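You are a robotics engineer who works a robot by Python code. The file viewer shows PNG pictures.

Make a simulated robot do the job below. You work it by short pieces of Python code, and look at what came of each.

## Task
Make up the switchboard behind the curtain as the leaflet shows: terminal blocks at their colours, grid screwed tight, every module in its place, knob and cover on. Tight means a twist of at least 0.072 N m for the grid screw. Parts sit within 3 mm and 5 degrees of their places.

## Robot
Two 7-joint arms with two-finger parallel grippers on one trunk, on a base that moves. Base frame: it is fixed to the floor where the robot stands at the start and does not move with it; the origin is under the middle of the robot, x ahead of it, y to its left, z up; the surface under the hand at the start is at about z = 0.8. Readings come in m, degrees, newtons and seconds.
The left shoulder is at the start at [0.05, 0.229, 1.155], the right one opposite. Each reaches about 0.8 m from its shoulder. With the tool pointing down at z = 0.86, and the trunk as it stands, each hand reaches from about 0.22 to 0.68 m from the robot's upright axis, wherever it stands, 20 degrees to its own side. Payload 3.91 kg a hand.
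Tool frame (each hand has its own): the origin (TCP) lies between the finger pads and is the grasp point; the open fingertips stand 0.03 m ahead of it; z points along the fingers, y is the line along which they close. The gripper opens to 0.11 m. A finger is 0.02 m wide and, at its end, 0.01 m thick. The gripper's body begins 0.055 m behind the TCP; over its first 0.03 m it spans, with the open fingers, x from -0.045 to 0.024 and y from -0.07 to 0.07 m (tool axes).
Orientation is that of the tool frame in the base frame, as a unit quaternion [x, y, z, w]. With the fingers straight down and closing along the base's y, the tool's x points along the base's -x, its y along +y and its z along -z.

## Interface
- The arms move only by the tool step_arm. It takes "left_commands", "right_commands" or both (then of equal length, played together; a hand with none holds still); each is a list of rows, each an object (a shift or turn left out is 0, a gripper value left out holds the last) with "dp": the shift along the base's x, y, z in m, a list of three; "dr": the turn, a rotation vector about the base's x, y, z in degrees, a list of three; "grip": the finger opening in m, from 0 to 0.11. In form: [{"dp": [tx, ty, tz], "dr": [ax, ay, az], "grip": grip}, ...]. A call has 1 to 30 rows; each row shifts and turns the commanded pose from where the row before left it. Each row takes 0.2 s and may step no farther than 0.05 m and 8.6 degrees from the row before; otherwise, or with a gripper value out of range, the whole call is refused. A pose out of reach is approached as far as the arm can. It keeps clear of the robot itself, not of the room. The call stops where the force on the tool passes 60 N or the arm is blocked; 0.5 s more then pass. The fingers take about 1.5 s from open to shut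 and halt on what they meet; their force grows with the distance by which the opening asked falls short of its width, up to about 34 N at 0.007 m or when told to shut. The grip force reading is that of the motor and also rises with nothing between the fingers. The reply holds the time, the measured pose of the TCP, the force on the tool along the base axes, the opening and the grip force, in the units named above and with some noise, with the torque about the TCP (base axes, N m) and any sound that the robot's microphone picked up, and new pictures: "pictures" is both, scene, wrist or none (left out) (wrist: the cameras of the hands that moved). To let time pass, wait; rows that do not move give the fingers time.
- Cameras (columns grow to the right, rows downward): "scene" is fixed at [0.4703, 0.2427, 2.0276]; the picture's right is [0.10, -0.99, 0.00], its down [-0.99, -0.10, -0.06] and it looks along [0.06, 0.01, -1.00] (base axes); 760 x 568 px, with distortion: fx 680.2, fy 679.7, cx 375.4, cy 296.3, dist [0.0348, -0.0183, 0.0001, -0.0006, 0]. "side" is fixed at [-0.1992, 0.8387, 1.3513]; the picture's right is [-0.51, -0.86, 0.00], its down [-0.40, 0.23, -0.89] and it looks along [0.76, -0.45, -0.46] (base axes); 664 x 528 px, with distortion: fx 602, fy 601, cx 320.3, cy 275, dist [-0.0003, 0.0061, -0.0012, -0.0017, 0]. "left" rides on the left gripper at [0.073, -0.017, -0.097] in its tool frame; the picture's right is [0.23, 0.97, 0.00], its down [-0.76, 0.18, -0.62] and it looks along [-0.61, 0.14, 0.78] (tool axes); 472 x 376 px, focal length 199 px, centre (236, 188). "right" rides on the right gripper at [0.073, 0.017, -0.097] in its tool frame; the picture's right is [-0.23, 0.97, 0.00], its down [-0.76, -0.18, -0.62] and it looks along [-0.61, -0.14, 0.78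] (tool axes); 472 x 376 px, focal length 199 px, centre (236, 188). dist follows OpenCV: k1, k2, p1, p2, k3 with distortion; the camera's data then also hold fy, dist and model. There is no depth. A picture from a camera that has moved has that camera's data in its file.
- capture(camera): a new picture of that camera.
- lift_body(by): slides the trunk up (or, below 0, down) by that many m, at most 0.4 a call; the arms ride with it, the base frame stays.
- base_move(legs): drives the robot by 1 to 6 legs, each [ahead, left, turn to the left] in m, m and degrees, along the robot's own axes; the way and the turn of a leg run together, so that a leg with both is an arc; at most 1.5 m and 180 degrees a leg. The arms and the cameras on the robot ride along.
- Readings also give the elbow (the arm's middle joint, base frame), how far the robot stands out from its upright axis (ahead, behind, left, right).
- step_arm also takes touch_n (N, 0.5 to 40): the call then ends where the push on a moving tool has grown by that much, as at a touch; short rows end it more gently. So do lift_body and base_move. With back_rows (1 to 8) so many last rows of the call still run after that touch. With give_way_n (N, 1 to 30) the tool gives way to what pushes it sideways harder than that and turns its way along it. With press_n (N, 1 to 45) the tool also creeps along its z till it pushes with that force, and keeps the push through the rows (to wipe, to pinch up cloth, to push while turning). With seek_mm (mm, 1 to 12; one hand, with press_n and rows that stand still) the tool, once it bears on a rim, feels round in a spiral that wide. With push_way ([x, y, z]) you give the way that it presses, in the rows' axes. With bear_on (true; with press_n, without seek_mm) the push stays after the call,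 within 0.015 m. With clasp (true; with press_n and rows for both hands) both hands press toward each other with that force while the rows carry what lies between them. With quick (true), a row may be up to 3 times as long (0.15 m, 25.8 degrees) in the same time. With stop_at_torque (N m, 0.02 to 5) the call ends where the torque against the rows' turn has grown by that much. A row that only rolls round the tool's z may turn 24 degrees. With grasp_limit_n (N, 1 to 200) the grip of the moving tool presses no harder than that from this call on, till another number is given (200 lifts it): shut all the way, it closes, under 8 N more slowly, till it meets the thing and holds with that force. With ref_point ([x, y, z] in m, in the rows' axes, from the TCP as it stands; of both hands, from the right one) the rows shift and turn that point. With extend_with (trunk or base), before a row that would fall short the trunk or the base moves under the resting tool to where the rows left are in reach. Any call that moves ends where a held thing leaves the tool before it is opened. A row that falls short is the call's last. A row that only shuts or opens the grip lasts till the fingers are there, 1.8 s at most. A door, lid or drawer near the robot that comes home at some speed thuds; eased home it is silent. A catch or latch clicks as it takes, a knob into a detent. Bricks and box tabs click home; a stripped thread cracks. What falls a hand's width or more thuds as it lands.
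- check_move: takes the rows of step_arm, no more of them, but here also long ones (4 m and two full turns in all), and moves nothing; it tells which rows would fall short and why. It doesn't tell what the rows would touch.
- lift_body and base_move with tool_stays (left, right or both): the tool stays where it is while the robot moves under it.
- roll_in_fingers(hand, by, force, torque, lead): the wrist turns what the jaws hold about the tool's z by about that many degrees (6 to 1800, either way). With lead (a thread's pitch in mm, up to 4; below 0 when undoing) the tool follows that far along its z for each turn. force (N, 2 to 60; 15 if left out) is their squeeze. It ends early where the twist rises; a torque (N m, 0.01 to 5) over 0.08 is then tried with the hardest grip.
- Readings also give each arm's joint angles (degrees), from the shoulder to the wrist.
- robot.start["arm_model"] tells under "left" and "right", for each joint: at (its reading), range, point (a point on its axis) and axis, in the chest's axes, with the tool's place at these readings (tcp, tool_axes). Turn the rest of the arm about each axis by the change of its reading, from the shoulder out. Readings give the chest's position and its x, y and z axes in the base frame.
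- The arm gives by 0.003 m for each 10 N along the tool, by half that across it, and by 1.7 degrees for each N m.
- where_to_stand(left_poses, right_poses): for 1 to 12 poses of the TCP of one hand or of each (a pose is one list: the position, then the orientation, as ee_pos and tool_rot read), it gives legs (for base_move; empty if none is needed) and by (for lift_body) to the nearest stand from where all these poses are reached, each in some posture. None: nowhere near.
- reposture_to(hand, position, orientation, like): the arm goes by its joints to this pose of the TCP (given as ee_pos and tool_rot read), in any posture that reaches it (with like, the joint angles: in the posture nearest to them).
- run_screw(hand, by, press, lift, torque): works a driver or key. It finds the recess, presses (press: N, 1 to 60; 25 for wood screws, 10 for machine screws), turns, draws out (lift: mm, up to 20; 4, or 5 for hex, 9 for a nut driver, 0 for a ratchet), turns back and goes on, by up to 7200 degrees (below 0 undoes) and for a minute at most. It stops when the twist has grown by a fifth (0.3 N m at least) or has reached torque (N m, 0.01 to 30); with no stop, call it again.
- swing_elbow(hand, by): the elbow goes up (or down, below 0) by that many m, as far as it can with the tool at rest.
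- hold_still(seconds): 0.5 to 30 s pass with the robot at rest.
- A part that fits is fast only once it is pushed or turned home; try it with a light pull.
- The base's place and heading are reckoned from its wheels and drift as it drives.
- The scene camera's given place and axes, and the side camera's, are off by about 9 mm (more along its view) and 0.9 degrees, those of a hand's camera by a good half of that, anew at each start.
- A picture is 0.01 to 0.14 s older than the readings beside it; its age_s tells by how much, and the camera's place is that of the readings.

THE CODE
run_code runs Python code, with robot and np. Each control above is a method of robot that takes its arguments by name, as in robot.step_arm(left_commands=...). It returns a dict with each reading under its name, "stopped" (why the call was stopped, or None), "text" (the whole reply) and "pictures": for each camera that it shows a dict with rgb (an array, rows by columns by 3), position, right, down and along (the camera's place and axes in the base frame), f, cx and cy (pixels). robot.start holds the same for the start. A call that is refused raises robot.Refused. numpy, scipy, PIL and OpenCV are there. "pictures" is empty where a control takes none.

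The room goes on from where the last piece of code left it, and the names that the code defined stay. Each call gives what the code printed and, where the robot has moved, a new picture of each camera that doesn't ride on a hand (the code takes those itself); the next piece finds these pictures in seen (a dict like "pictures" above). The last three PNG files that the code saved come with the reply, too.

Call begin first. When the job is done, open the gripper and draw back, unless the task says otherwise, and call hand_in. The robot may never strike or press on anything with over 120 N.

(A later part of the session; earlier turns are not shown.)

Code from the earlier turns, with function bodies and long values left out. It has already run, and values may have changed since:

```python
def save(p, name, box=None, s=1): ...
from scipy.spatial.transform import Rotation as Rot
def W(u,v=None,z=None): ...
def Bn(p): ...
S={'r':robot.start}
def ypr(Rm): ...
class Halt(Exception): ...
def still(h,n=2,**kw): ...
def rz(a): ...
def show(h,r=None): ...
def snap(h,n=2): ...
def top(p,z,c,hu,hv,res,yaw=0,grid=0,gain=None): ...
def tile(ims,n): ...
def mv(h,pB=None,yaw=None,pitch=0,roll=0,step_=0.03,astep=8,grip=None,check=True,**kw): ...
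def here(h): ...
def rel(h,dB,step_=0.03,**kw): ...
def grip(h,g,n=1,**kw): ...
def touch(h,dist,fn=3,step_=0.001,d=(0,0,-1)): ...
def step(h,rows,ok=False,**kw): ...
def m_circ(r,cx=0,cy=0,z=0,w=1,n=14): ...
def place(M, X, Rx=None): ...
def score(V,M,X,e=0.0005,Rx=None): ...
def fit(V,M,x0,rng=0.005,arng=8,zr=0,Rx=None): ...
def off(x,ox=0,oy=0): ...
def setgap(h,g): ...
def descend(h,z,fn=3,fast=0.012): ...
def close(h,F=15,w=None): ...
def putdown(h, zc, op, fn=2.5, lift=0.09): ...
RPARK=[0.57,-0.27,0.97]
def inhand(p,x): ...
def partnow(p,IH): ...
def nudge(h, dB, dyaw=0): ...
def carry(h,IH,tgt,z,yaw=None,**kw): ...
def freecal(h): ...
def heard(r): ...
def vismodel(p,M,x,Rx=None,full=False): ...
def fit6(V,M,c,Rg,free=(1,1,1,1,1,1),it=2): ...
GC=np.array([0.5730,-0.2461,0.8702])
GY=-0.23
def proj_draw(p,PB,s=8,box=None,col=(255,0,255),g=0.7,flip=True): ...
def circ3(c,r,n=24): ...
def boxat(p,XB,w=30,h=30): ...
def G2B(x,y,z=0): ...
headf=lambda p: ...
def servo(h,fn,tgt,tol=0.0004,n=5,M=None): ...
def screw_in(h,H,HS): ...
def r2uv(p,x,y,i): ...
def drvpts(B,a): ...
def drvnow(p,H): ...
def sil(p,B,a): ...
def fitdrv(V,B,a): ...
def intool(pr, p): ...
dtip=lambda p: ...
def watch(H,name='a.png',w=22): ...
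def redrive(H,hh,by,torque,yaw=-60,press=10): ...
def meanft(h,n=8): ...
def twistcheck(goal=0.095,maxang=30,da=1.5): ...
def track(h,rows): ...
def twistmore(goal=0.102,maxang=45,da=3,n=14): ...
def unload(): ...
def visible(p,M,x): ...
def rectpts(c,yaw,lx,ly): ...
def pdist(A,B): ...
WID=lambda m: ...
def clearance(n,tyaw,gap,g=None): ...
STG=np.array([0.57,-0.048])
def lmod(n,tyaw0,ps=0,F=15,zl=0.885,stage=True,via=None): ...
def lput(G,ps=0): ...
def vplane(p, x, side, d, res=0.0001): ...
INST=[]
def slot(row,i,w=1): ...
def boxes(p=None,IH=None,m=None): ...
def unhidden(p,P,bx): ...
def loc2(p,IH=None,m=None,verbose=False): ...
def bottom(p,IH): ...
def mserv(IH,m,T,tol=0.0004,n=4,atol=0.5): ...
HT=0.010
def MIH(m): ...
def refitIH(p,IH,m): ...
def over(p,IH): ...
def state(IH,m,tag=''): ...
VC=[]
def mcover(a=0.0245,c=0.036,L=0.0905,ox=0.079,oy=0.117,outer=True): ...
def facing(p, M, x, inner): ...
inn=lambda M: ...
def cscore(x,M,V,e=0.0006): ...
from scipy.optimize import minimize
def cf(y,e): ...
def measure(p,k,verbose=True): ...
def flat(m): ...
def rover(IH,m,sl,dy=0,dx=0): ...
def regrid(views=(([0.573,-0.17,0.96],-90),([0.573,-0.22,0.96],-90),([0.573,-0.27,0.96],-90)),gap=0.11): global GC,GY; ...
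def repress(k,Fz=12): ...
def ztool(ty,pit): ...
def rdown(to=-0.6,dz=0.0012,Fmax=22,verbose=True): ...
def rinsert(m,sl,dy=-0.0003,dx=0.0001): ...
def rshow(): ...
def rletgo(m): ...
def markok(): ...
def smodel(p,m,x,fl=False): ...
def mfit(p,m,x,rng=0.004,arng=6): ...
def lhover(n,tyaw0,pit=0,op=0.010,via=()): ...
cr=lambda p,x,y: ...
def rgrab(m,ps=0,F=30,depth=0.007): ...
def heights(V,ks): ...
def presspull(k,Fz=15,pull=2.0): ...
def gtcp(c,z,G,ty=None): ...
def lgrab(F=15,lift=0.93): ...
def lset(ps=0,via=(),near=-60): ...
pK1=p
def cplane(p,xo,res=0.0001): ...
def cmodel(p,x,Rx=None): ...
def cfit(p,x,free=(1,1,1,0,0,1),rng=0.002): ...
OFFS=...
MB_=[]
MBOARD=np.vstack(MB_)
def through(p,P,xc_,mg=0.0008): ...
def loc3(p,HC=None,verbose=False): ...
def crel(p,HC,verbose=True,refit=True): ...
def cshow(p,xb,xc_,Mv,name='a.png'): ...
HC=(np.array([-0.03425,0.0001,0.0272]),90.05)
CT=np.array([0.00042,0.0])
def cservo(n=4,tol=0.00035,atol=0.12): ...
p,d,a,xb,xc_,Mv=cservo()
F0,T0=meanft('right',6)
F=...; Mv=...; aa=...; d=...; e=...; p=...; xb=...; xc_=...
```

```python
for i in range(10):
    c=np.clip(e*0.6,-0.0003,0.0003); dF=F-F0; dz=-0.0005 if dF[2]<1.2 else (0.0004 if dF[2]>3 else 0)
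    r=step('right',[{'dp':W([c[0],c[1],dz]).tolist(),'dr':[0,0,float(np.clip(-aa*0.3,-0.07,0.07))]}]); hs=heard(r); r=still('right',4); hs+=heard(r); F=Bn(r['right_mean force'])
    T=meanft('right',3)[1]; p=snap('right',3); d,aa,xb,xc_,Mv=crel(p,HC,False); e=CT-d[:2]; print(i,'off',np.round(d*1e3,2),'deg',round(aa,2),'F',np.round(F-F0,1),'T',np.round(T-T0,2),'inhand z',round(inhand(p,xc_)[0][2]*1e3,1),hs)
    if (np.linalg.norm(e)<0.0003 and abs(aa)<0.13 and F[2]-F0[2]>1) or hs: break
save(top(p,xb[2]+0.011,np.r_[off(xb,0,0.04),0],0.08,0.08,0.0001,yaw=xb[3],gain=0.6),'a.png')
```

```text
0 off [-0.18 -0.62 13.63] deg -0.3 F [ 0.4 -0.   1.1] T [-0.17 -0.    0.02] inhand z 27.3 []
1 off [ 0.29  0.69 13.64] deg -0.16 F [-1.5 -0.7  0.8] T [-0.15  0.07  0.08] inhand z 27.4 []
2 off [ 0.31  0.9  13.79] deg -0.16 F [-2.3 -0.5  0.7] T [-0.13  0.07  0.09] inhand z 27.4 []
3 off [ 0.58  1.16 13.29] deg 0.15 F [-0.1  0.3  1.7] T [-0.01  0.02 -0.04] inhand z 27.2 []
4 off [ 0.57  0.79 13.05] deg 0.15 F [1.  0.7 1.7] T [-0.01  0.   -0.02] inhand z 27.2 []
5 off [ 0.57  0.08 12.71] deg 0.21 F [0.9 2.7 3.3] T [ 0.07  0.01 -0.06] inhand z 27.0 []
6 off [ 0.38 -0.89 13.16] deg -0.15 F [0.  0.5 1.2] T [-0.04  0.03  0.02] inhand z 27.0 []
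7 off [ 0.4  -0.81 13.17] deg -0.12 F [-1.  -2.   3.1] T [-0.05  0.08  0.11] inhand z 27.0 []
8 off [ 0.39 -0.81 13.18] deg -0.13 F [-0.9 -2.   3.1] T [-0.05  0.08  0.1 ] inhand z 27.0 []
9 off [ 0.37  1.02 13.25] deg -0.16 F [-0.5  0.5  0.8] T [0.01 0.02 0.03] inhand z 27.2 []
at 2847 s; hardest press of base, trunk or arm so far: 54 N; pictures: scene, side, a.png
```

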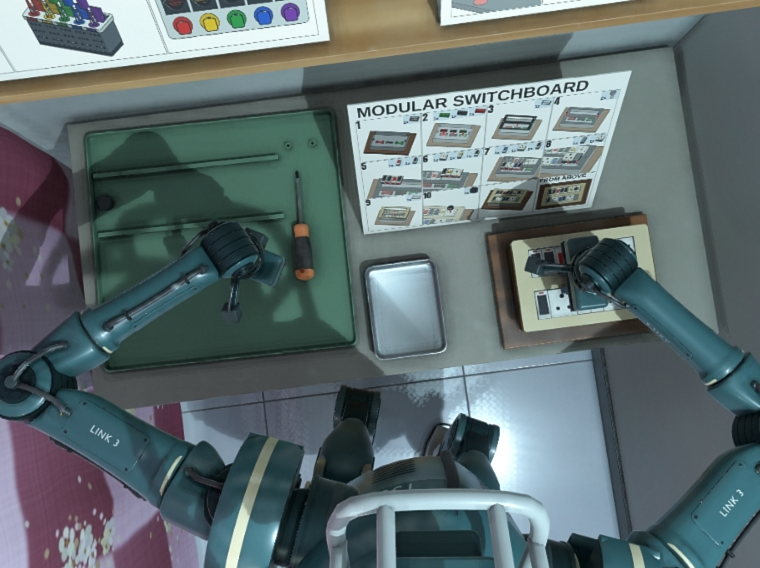

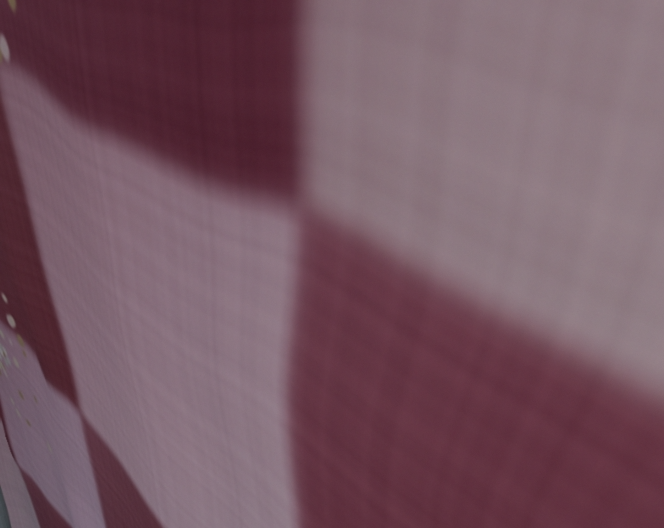

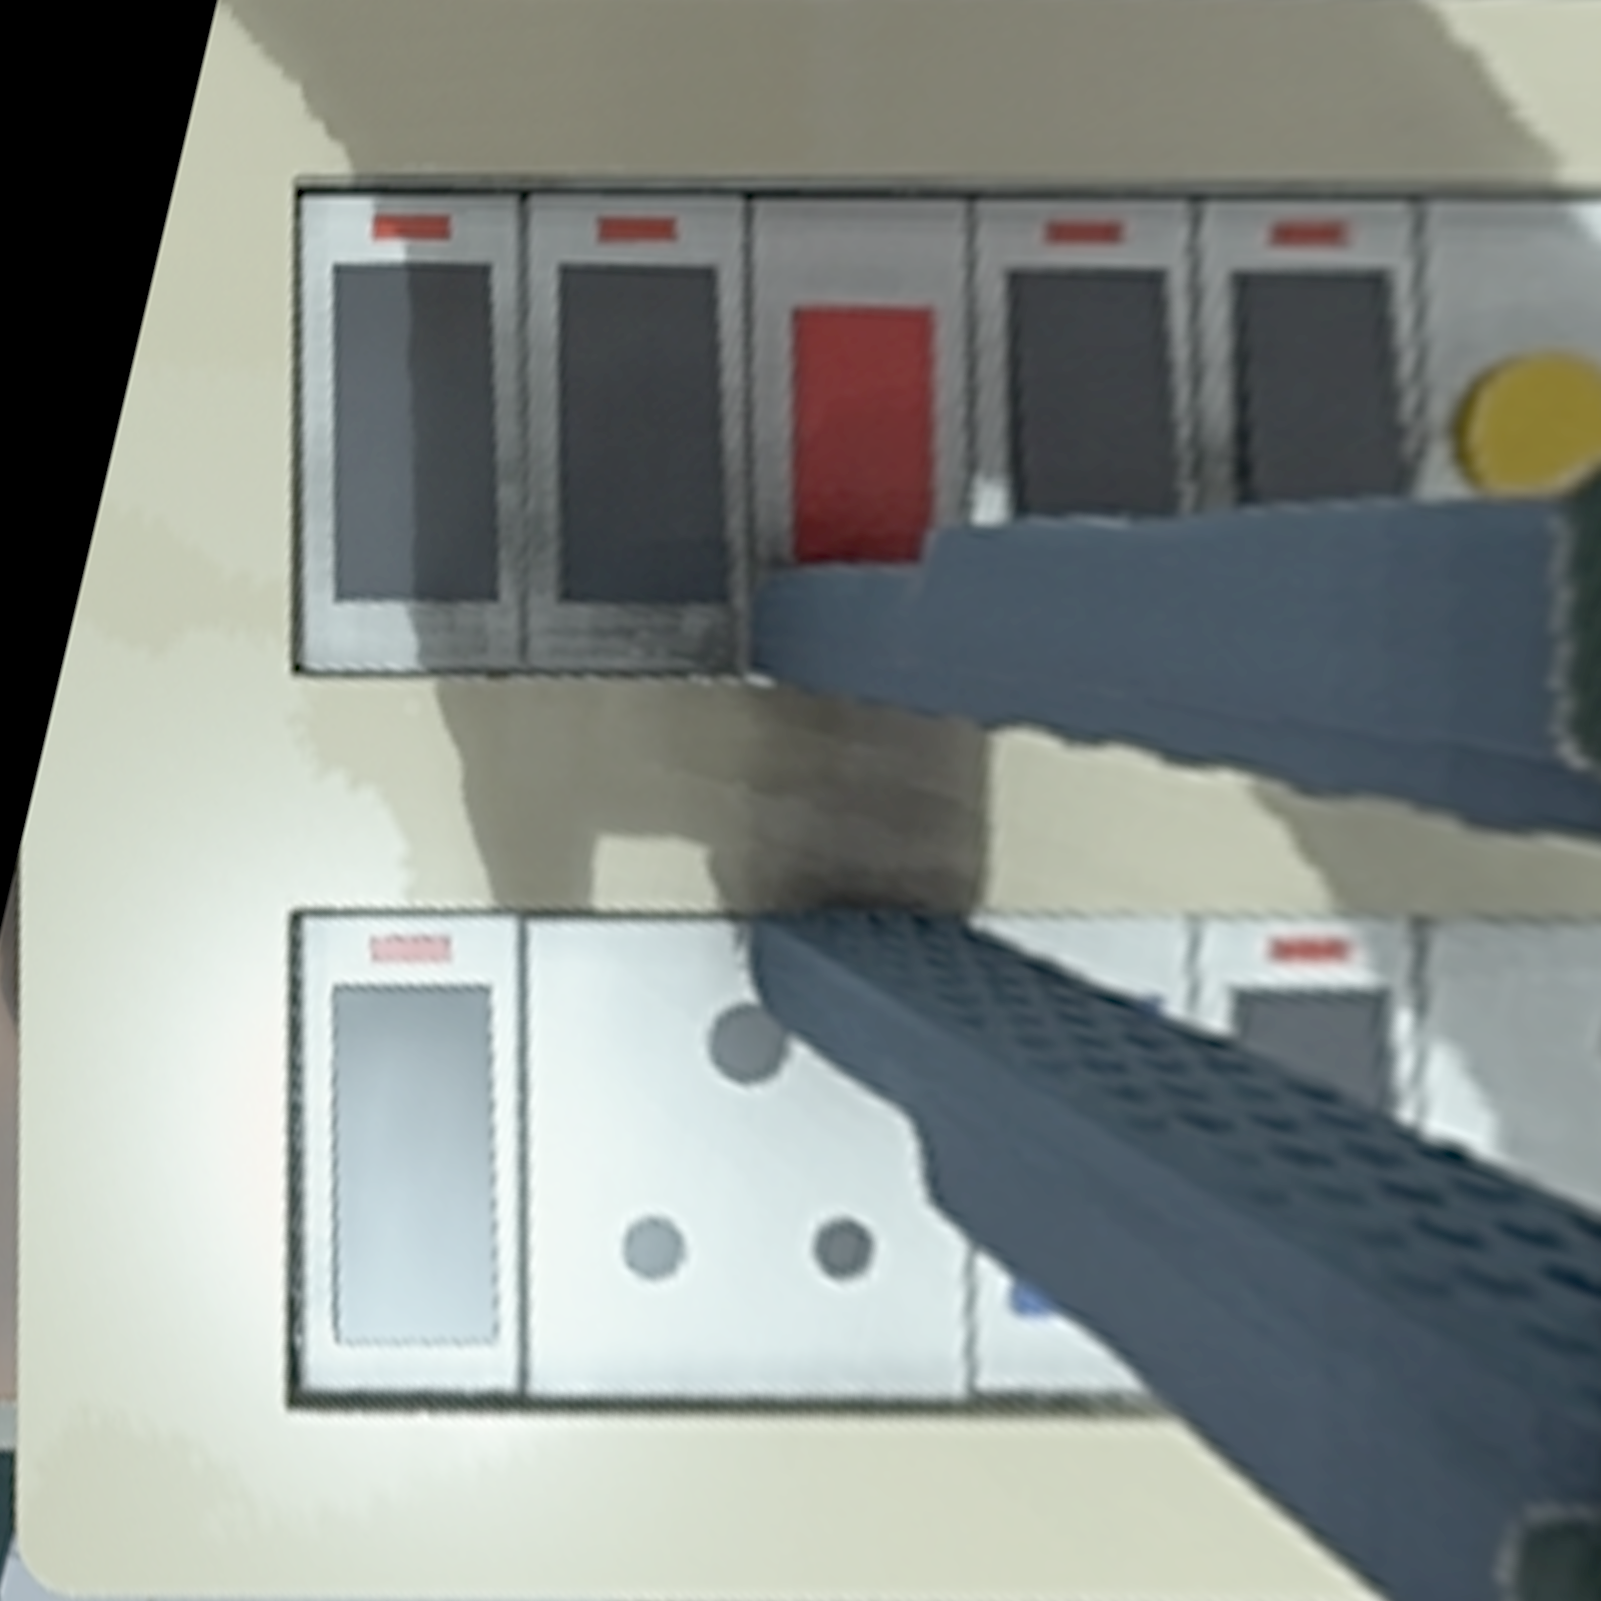

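```python
ok=False
for i in range(16):
    c=np.clip(e*0.35,-0.0002,0.0002); dF=F-F0; dz=-0.0004 if dF[2]<0.8 else (0.0004 if dF[2]>2.2 else 0)
    r=step('right',[{'dp':W([c[0],c[1],dz]).tolist(),'dr':[0,0,float(np.clip(-aa*0.2,-0.04,0.04))]}]); hs=heard(r); r=still('right',4); hs+=heard(r); F=Bn(r['right_mean force'])
    p=snap('right',2); d,aa,xb,xc_,Mv=crel(p,HC,False); e=CT-d[:2]; print(i,'off',np.round(d*1e3,2),'deg',round(aa,2),'F',np.round(F-F0,1),hs)
    if abs(e[0])<0.00025 and abs(e[1])<0.0004 and abs(aa)<0.2 and d[2]<0.0135: ok=True; break
if ok:
    r=grip('right',0.0255,4); print(heard(r),np.round(Bn(r['right_mean force'])-F0,1))
    p=snap('right',3); xb,Mv=loc3(p,HC); best=max((cfit(p,np.r_[xc_[:2],xb[2]+h,xc_[3]],(1,1,1,1,1,1),0) for h in (0.007,0.009,0.011,0.013)),key=lambda t:t[2]); x,Rg,s=best
    print('cover',np.round((x[:3]-xb[:3])*1e3,2),round(x[3]-xb[3],2),np.round(Rot.from_matrix(Rg).as_rotvec(degrees=True),2),s)
save(top(p,xb[2]+0.010,np.r_[off(xb,0,0.04),0],0.085,0.085,0.00012,yaw=xb[3],gain=0.6),'a.png')
```

```text
0 off [ 0.36  0.92 13.17] deg -0.16 F [-0.4  0.6  0.8] []
1 off [ 0.39  0.91 13.13] deg -0.15 F [-0.   1.2  1. ] []
2 off [ 0.38  0.93 13.19] deg -0.16 F [-0.4  0.8  1. ] []
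3 off [ 0.37 -0.6  13.36] deg 0.12 F [-0.3  0.7  1. ] []
4 off [ 0.36 -0.57 13.41] deg 0.11 F [0.2 0.8 0.9] []
5 off [ 0.34 -0.58 13.36] deg 0.09 F [-0.1  0.7  0.8] []
6 off [ 0.46  0.39 12.77] deg 0.13 F [-0.2 -0.4  0.4] []
[] [0.1 0.1 0.6]
cover [ 0.83 -1.22  7.06] 0.15 [ 0.09  0.19 -0.07] 1.9091451906869492
at 2857 s; hardest press of base, trunk or arm so far: 54 N; pictures: scene, side, a.png
```

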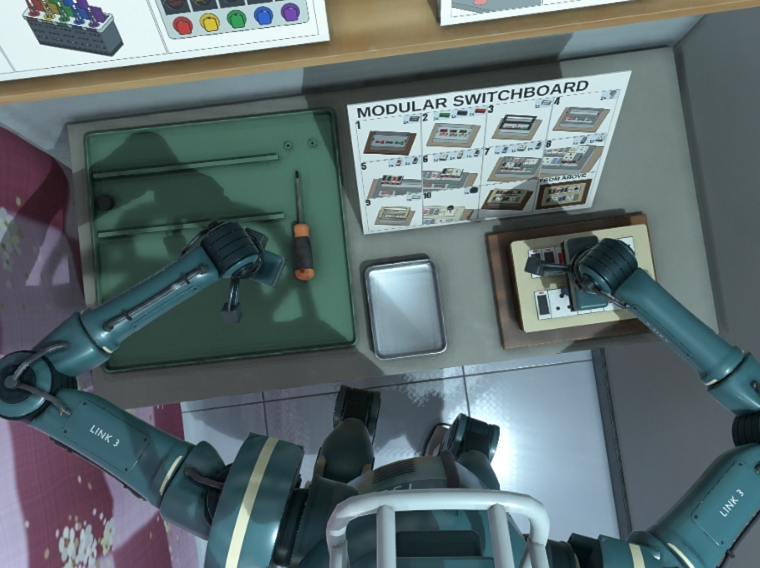

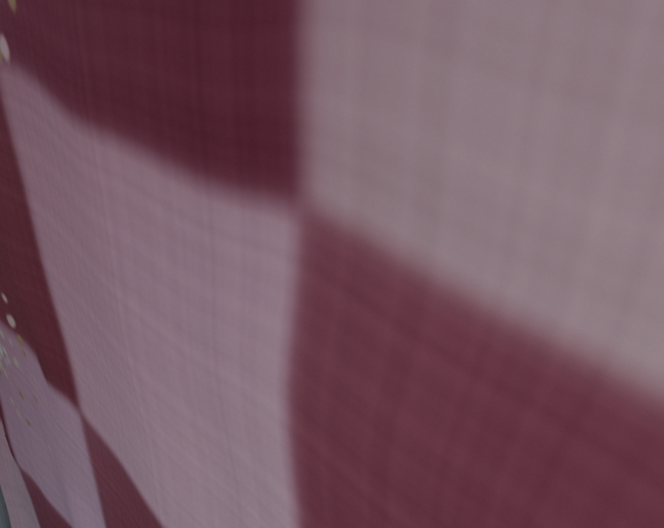

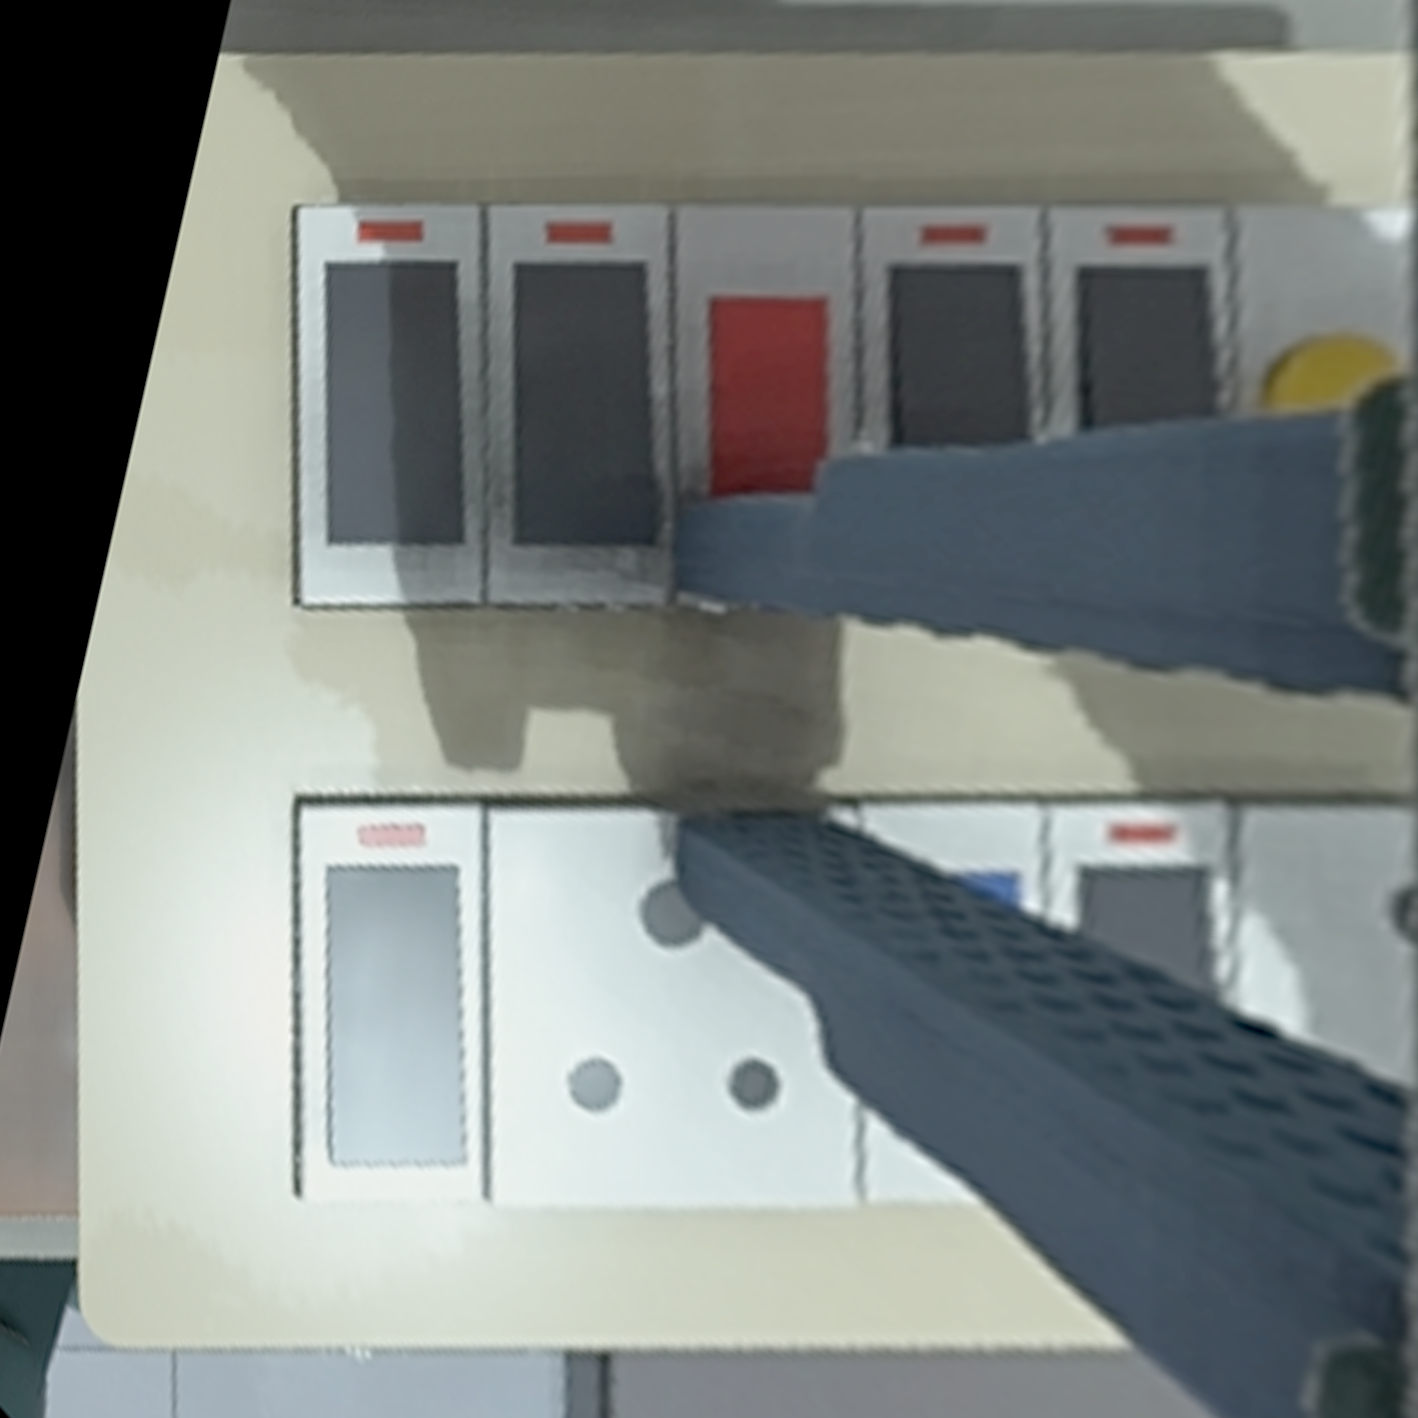

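```python
rel('right',[0,0,0.012],0.003); freecal('right')
def cstate(tag='',xg=None):
    p=snap('right',3); xb,Mv=loc3(p); best=max((cfit(p,np.r_[xb[:2]+[0.0004,0],xb[2]+h,xb[3]],(1,1,1,0,0,1),0) for h in (0.006,0.008)),key=lambda t:t[2]); x,Rg,s=best
    tip=Bn(p['tcp']+p['Rt']@[0,0,0.03])-xb[:3]
    print(tag,'cover',np.round((x[:3]-xb[:3])*1e3,2),round(x[3]-xb[3],2),'s',round(s,2),'tip',np.round(tip*1e3,1)); return p,xb,x,tip
def cpress(y,Fz=20,yaw=-90):
    T=G2B(0.0003,y); mv('right',[T[0],T[1],max(0.92,here('right')[2])],yaw+GY,grip=0.001,step_=0.015); setgap('right',0.001)
    rel('right',[0,0,GC[2]+0.046-here('right')[2]],0.004,touch_n=2.5); still('right')
    for i in range(3):
        p,xb,x,tip=cstate('hover'); e=np.array([0.0003,y])-tip[:2]
        if abs(e[0])<0.0006: break
        nudge('right',e*0.6)
    F0=Bn(still('right',4)['right_mean force']); st=touch('right',0.013,2,0.0007); hs=heard(S['r']); p,xb,x,tip=cstate('touch')
    if tip[2]>0.0095 or not st: raise Halt('not on the bar')
    F=F0; log=[]
    for i in range(16):
        r=rel('right',[*np.clip((F-F0)[:2]/3400*0.7,-0.0005,0.0005),-0.0015],0.0008); hs+=heard(r); r=still('right',2); hs+=heard(r); F=Bn(r['right_mean force'])
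        p=snap('right',1); xb,Mv=loc3(p); log.append('%.1fN@%.1f%s'%(F[2]-F0[2],(Bn(p['tcp']+p['Rt']@[0,0,0.03])-xb[:3])[2]*1e3,'*' if hs else ''))
        if F[2]-F0[2]>Fz: break
    print(' '.join(log),hs); rel('right',[0,0,0.012],0.002); rel('right',[0,0,0.018],0.006); return hs
cpress(0,20); p,xb,x,tip=cstate('after')
save(top(p,x[2],np.r_[off(xb,0,0.02),0],0.09,0.11,0.00014,yaw=xb[3],gain=0.6),'a.png')
```

```text
hover cover [0.64 1.17 7.42] -0.0 s 1.61 tip [ 0.4 -0.6 15.9]
   >> heard: snap
   >> stopped in row 14 (right hand): touch
touch cover [0.13 0.57 9.18] -0.36 s 1.62 tip [0.8 0.6 9.1]
4.6N@9.1* 8.9N@9.0* 11.4N@9.0* 13.3N@9.0* 17.7N@9.0* 18.9N@8.8* 21.4N@8.8* ['snap']
after cover [-0.18  0.17  8.46] 0.19 s 1.61 tip [-0.6  0.1 26.3]
at 2876 s; hardest press of base, trunk or arm so far: 54 N; pictures: scene, side, a.png
```

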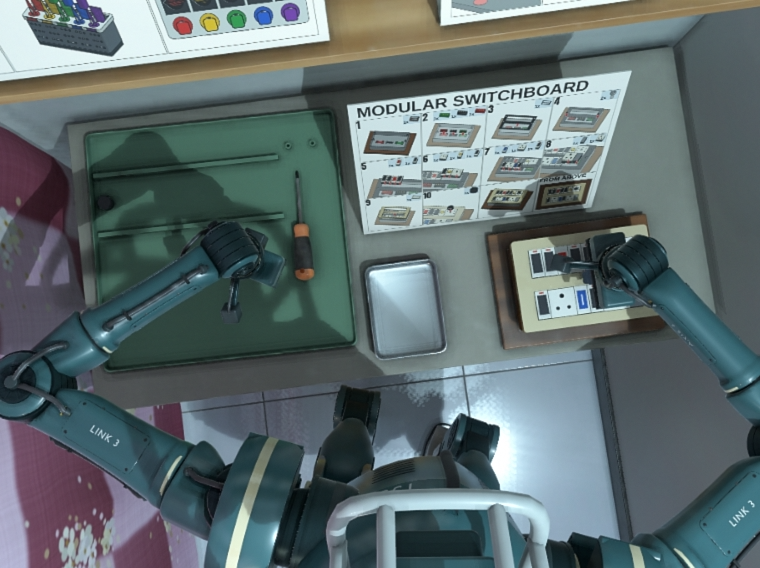

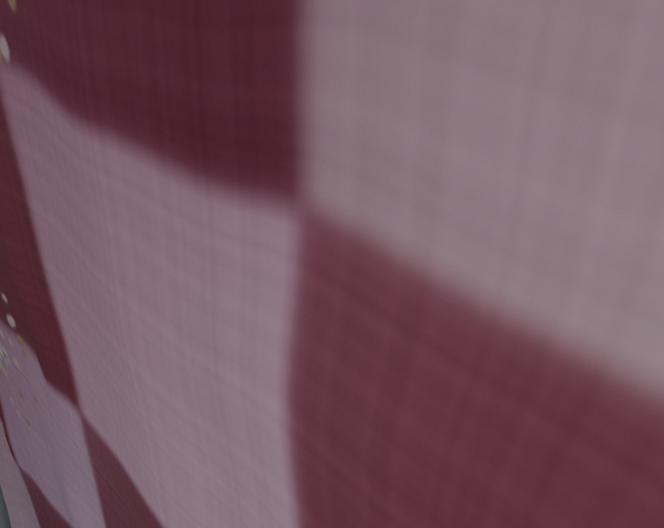

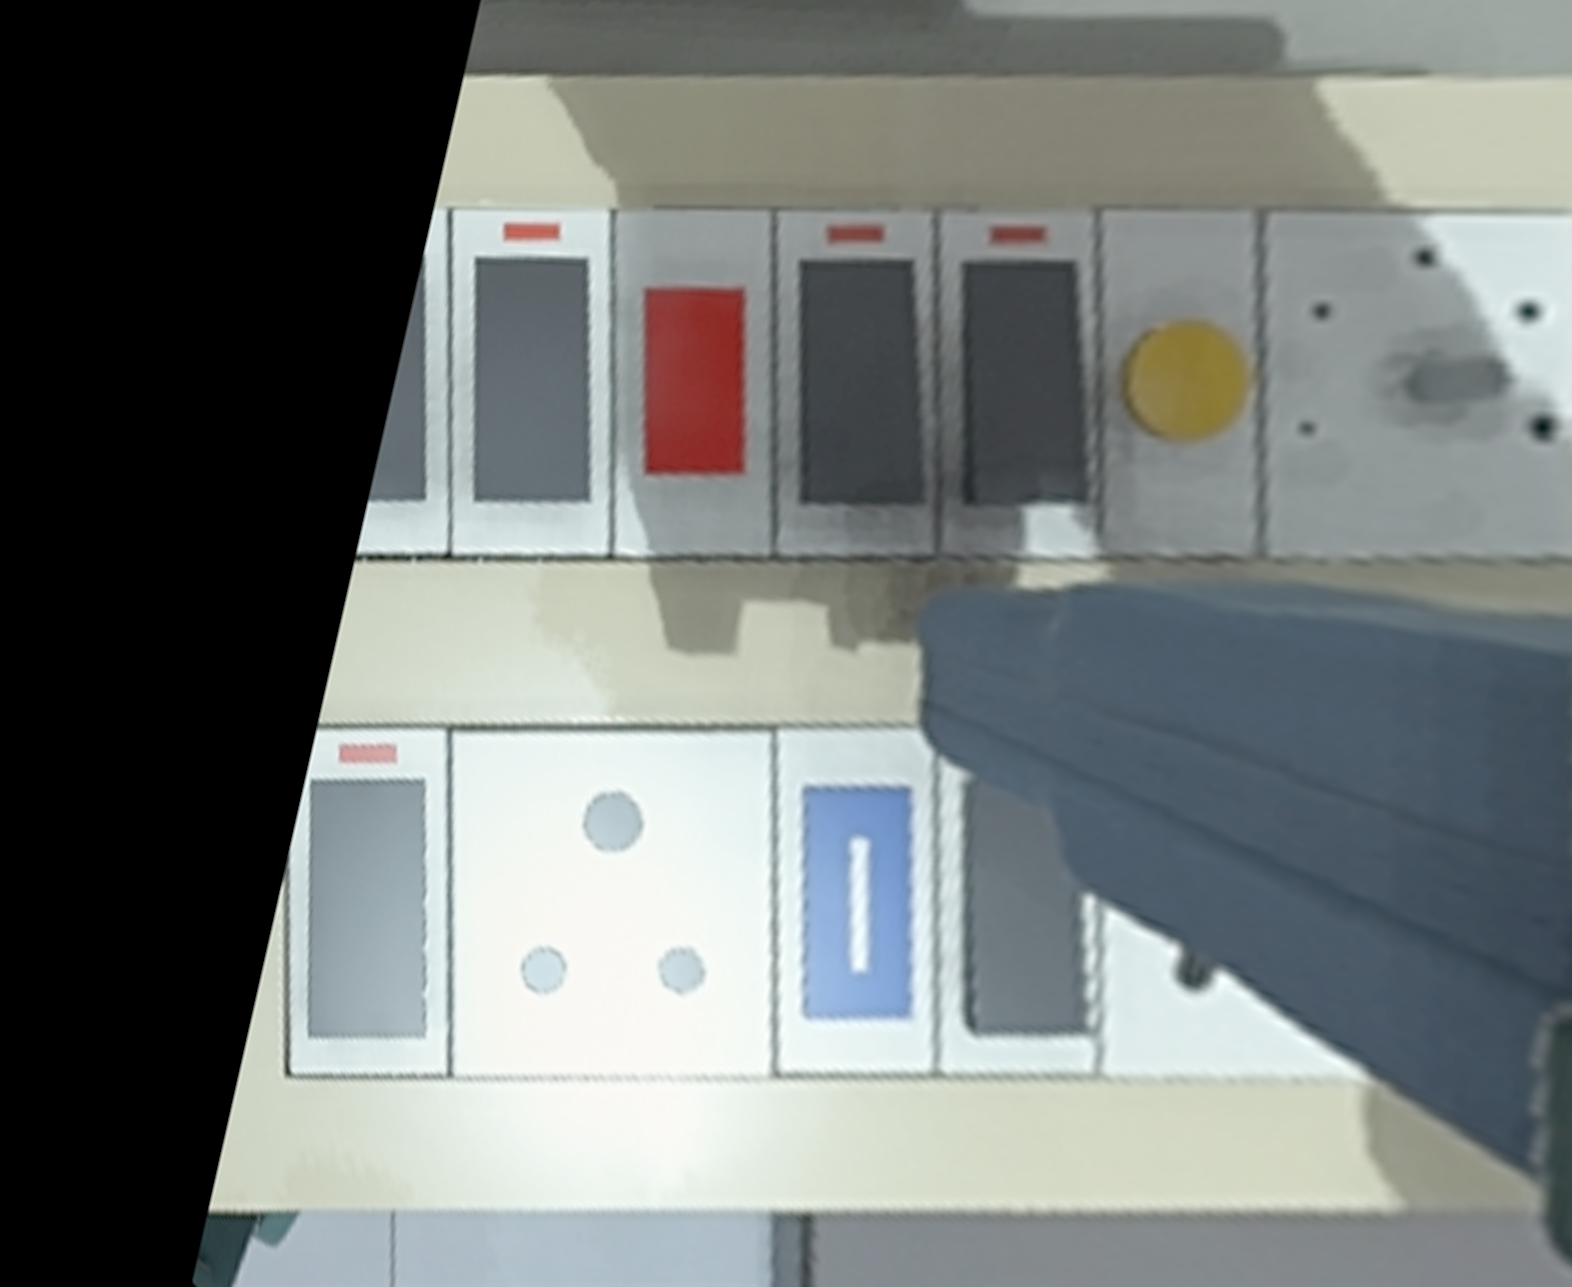

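```python
mv('right',[*here('right')[:2],0.96],-90); mv('right',RPARK,-90)
mv('left',[0.76,0.45,0.94],45,0,grip=0.06,step_=0.025); mv('left',[0.82,0.58,0.91],85,8,step_=0.02); still('left'); pK2=snap('left',4); show('left')
mv('left',[0.826,0.579,0.875],90,8,step_=0.015); still('left'); pK3=snap('left',4); show('left')
def mknob(r=0.012,h=0.014): return np.array(m_circ(r,n=36))
def ksil(p,c,r,h):
    # outline of an upright cylinder with its top centre at c
    a=np.linspace(0,2*np.pi,40,endpoint=False); N=np.c_[np.cos(a),np.sin(a)]; f=((Bn(p['position'])[:2]-c[:2]-r*N)*N).sum(1)>0
    M=np.c_[r*N,np.where(f,-h,0),N,np.ones(40)]; T=np.c_[r*N,np.zeros(40),N,0.3*np.ones(40)][f]
    return np.vstack([M,T])
VK=[pK1,pK2,pK3,VC[3],VC[4],VC[5]]
def kf(y,e):
    c=np.array([0.832,0.583,0.818])+y[:3]*1e-3; return -np.mean([score([p],ksil(p,c,0.012+y[3]*1e-3,c[2]-0.8042),np.r_[c,0],e) for p in VK[:5]])
best=None
for y0 in ([0,0,0,0],[2,2,0,0],[-2,2,0,0],[0,-2,2,0],[0,2,-2,0]):
    y=np.array(y0,float)
    for e in (0.002,0.001,0.0006): s=minimize(kf,y,args=(e,),method='Nelder-Mead',options=dict(initial_simplex=np.vstack([y,y+np.eye(4)*1.2]),xatol=0.03,fatol=1e-4)); y=s.x
    if best is None or s.fun<best.fun: best=s
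y=best.x; KC=np.array([0.832,0.583,0.818])+y[:3]*1e-3; KR=0.012+y[3]*1e-3; KH=KC[2]-0.8042; print(KC,KR,KH,best.fun)
save(tile([proj_draw(p,place(ksil(p,KC,KR,KH),np.r_[KC,0])[0],10,boxat(p,KC-[0,0,0.006],30,30),g=0.5) for p in VK[:3]],3),'a.png')
```

```text
left B [0.821  0.5813 0.9107] ypr [85.2  8.2  0.3] gap 0.0595 gf 0.0 F [ 0.3  0.2 -0.4] T [0.03 0.02 0.01] elb [0.53 0.55 1.17] q [61, 75, -73, 56, 82, -77, 89] ch 1.2105
left B [0.8263 0.5797 0.8753] ypr [90.2  8.2  0.4] gap 0.0595 gf 0.1 F [-0.3 -0.2  0.3] T [ 0.03 -0.01  0.02] elb [0.54 0.53 1.15] q [58, 70, -74, 49, 83, -73, 92] ch 1.2105
[0.8301 0.5824 0.8172] 0.012754815284121417 0.012982377463520045 -1.3044508947380176
at 2884 s; hardest press of base, trunk or arm so far: 54 N; pictures: scene, side, a.png
```

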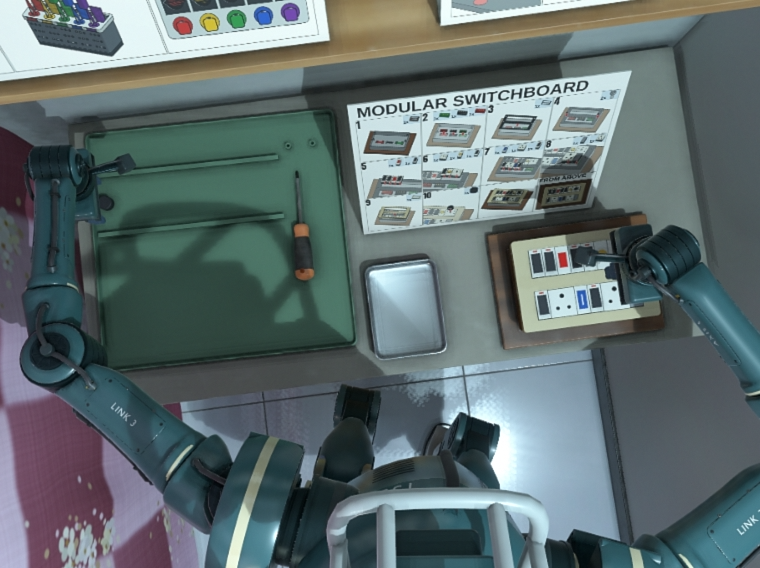

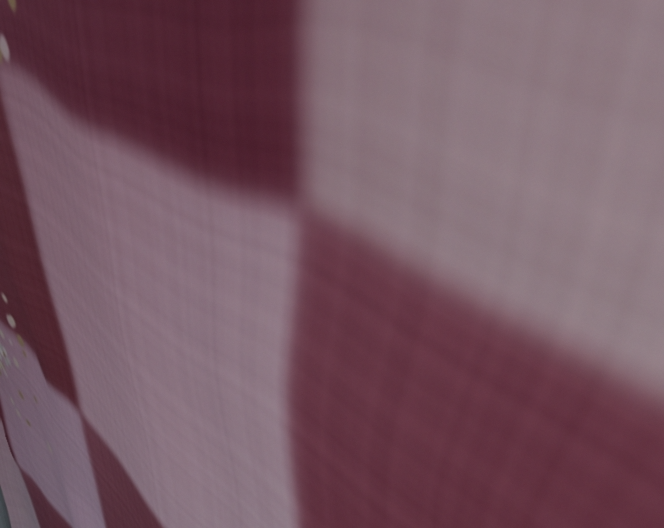

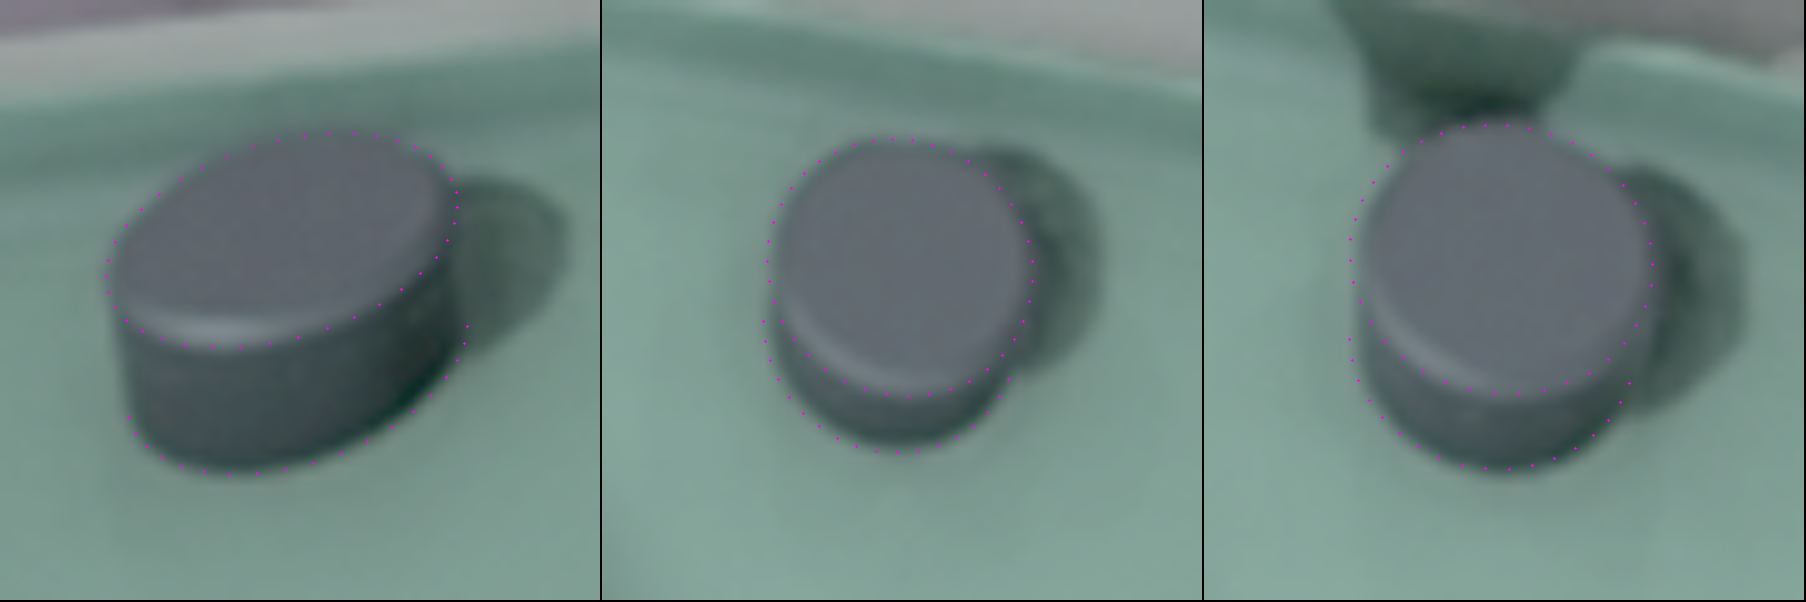

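```python
KR=0.0127; KH=0.0137
def kfit(p,c,rng=0.003):
    x,s=fit(p,ksil(p,c,KR,KH),np.r_[c,0],rng,0); return x[:3],s
c,s=kfit(pK3,np.r_[KC[:2],0.8042+KH]); print(c,s)
G=dict(n='knob',m='knob',ty=90,dy=0,pit=8,w=0.0255,x=np.r_[c,0],zg=0.8140); S['G']=G
setgap('left',0.036); lgrab(F=15)
mv('left',[0.74,0.42,0.93],30,8,step_=0.025); mv('left',[0.62,0.20,0.93],-50,8,step_=0.025)
tcp=gtcp(STG,0.81,G,-90); mv('left',[*tcp[:2],0.92],-90,8,step_=0.025); putdown('left',G['z']-0.004,0.036); mv('left',[0.64,0.27,0.94],-90,0)
mv('right',[*STG,0.94],-90,grip=0.04,step_=0.025); mv('right',[*STG,0.865],-90,step_=0.02); still('right')
p=snap('right',4); c,s=kfit(p,np.r_[STG,0.80+KH]); print(c,s); pK4=p; KS=c
save(proj_draw(p,place(ksil(p,c,KR,KH),np.r_[c,0])[0],12,boxat(p,c-[0,0,0.006],40,35),g=0.5),'a.png')
```

```text
[0.8306 0.582  0.8179] 1.2229083502082574
closed gap 0.0251 gf 13.6 F [-0.   0.1 -0.2]
held gap 0.0251
   >> stopped in row 8 (left hand): touch
put down at 0.8345 expected 0.834 touch True
[ 0.5694 -0.0481  0.8137] 1.4972611148451922
at 2913 s; hardest press of base, trunk or arm so far: 54 N; pictures: scene, side, a.png
```

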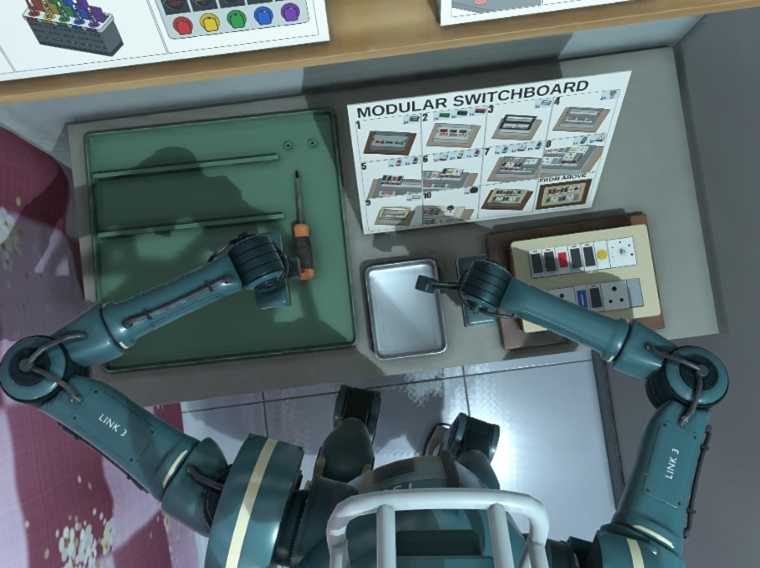

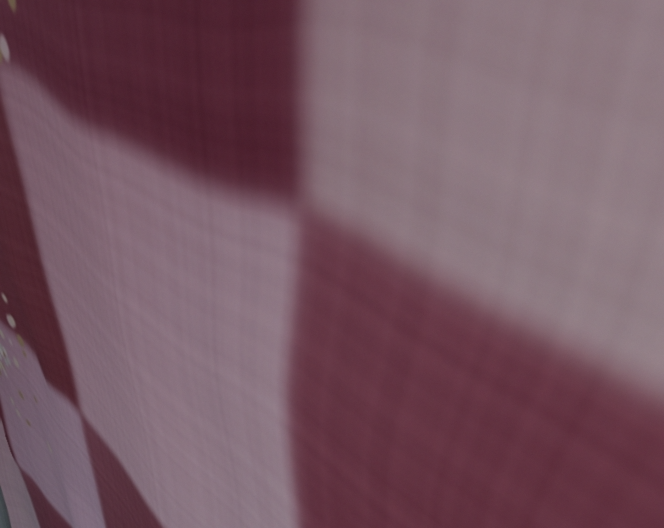

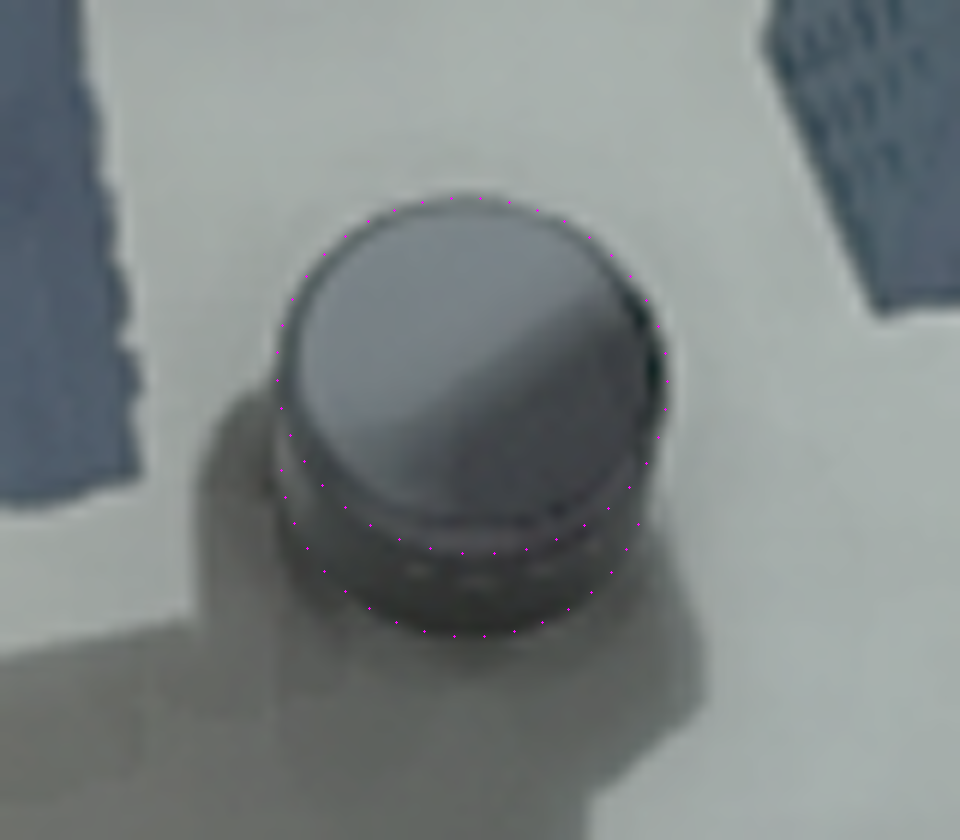

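```python
KR=0.0129
mv('right',[KS[0],KS[1],0.858],-90,step_=0.01); setgap('right',0.036); descend('right',0.8342); close('right',30,0.026)
p=snap('right',4); x,s=fit(p,vismodel(p,ksil(p,KS,KR,KH),np.r_[KS,0]),np.r_[KS,0],0.002,0); a=inhand(p,x)[0]; print(np.round(a*1e3,2),s); a[1]=0; HK=(a,90.0)
rel('right',[0,0,0.02],0.005); rel('right',[0,0,0.955-here('right')[2]],0.02); still('right')
p=snap('right',4); x0=partnow(p,HK); x0[3]=0; x,s=fit(p,vismodel(p,ksil(p,x0[:3],KR,KH),x0),x0,0.002,0); a2=inhand(p,x)[0]; print(np.round(a2*1e3,2),s); HK[0][0]=(a[0]+a2[0])/2; pk=p
SH=np.array([0.03615,-0.0678])
def krel(p,verbose=True):
    k=partnow(p,HK); x0=np.r_[GC,GY]; M=MBOARD[np.abs(np.abs(MBOARD[:,0])-0.036)<0.023]
    M=M[unhidden(p,place(M,x0)[0],[(k[:3],0.015,0.015,-KH-0.001,0.001,0)])]; Mv=vismodel(p,M,x0)
    x,s=fit(p,Mv,x0,0.003,0); c,Rg,s=fit6(p,Mv,x[:3],rz(GY),(1,1,1,0,0,0)); b=Bn(p['tcp']+p['Rt']@(HK[0]+[0,0,KH]))
    d=(b-c)@rz(GY)-np.r_[SH,HT+0.0006]
    if verbose: print('  knob bottom off mm',np.round(d*1e3,2),'n',len(Mv),'s',round(s,2),'tilt',np.round(ypr(p['Rt'])[1:],2))
    return d,np.r_[c,GY],Mv
def kshow(p,xb,Mv,name='a.png'):
    k=partnow(p,HK); k[3]=0; sh=np.vstack([circ3(xb[:3]+rz(GY)@np.r_[SH,z],0.003) for z in (HT+0.0006,HT+0.0096)])
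    save(proj_draw(p,np.vstack([place(Mv,xb)[0],place(ksil(p,k[:3],KR,KH),k)[0],sh]),9,(150,60,330,200),g=0.6),name)
T=G2B(*SH); carry('right',HK,[T[0],T[1],0],0.955,yaw=-90,step_=0.025)
rel('right',[0,0,0.8808+0.020+KH+HK[0][2]-here('right')[2]],0.008); still('right',3)
p=snap('right',4); d,xb,Mv=krel(p); kshow(p,xb,Mv); show('right')
```

```text
closed gap 0.0246 gf 30.3 F [ 0.2 -0.3 -0.1]
[-0.67 -0.03 20.46] 1.329563089288198
[-0.97  0.1  20.46] 1.6682049176692966
  knob bottom off mm [ 2.35  0.65 19.56] n 176 s 1.97 tilt [-0.11 -0.09]
right B [ 0.6088 -0.3123  0.9341] ypr [-90.1  -0.1  -0.1] gap 0.0246 gf 30.0 F [0.1 0.2 0.1] T [ 0.02 -0.   -0.01] elb [ 0.32 -0.38  1.16] q [78, 39, -86, 78, -98, 84, -73] ch 1.2118
at 2926 s; hardest press of base, trunk or arm so far: 54 N; pictures: scene, side, a.png
```

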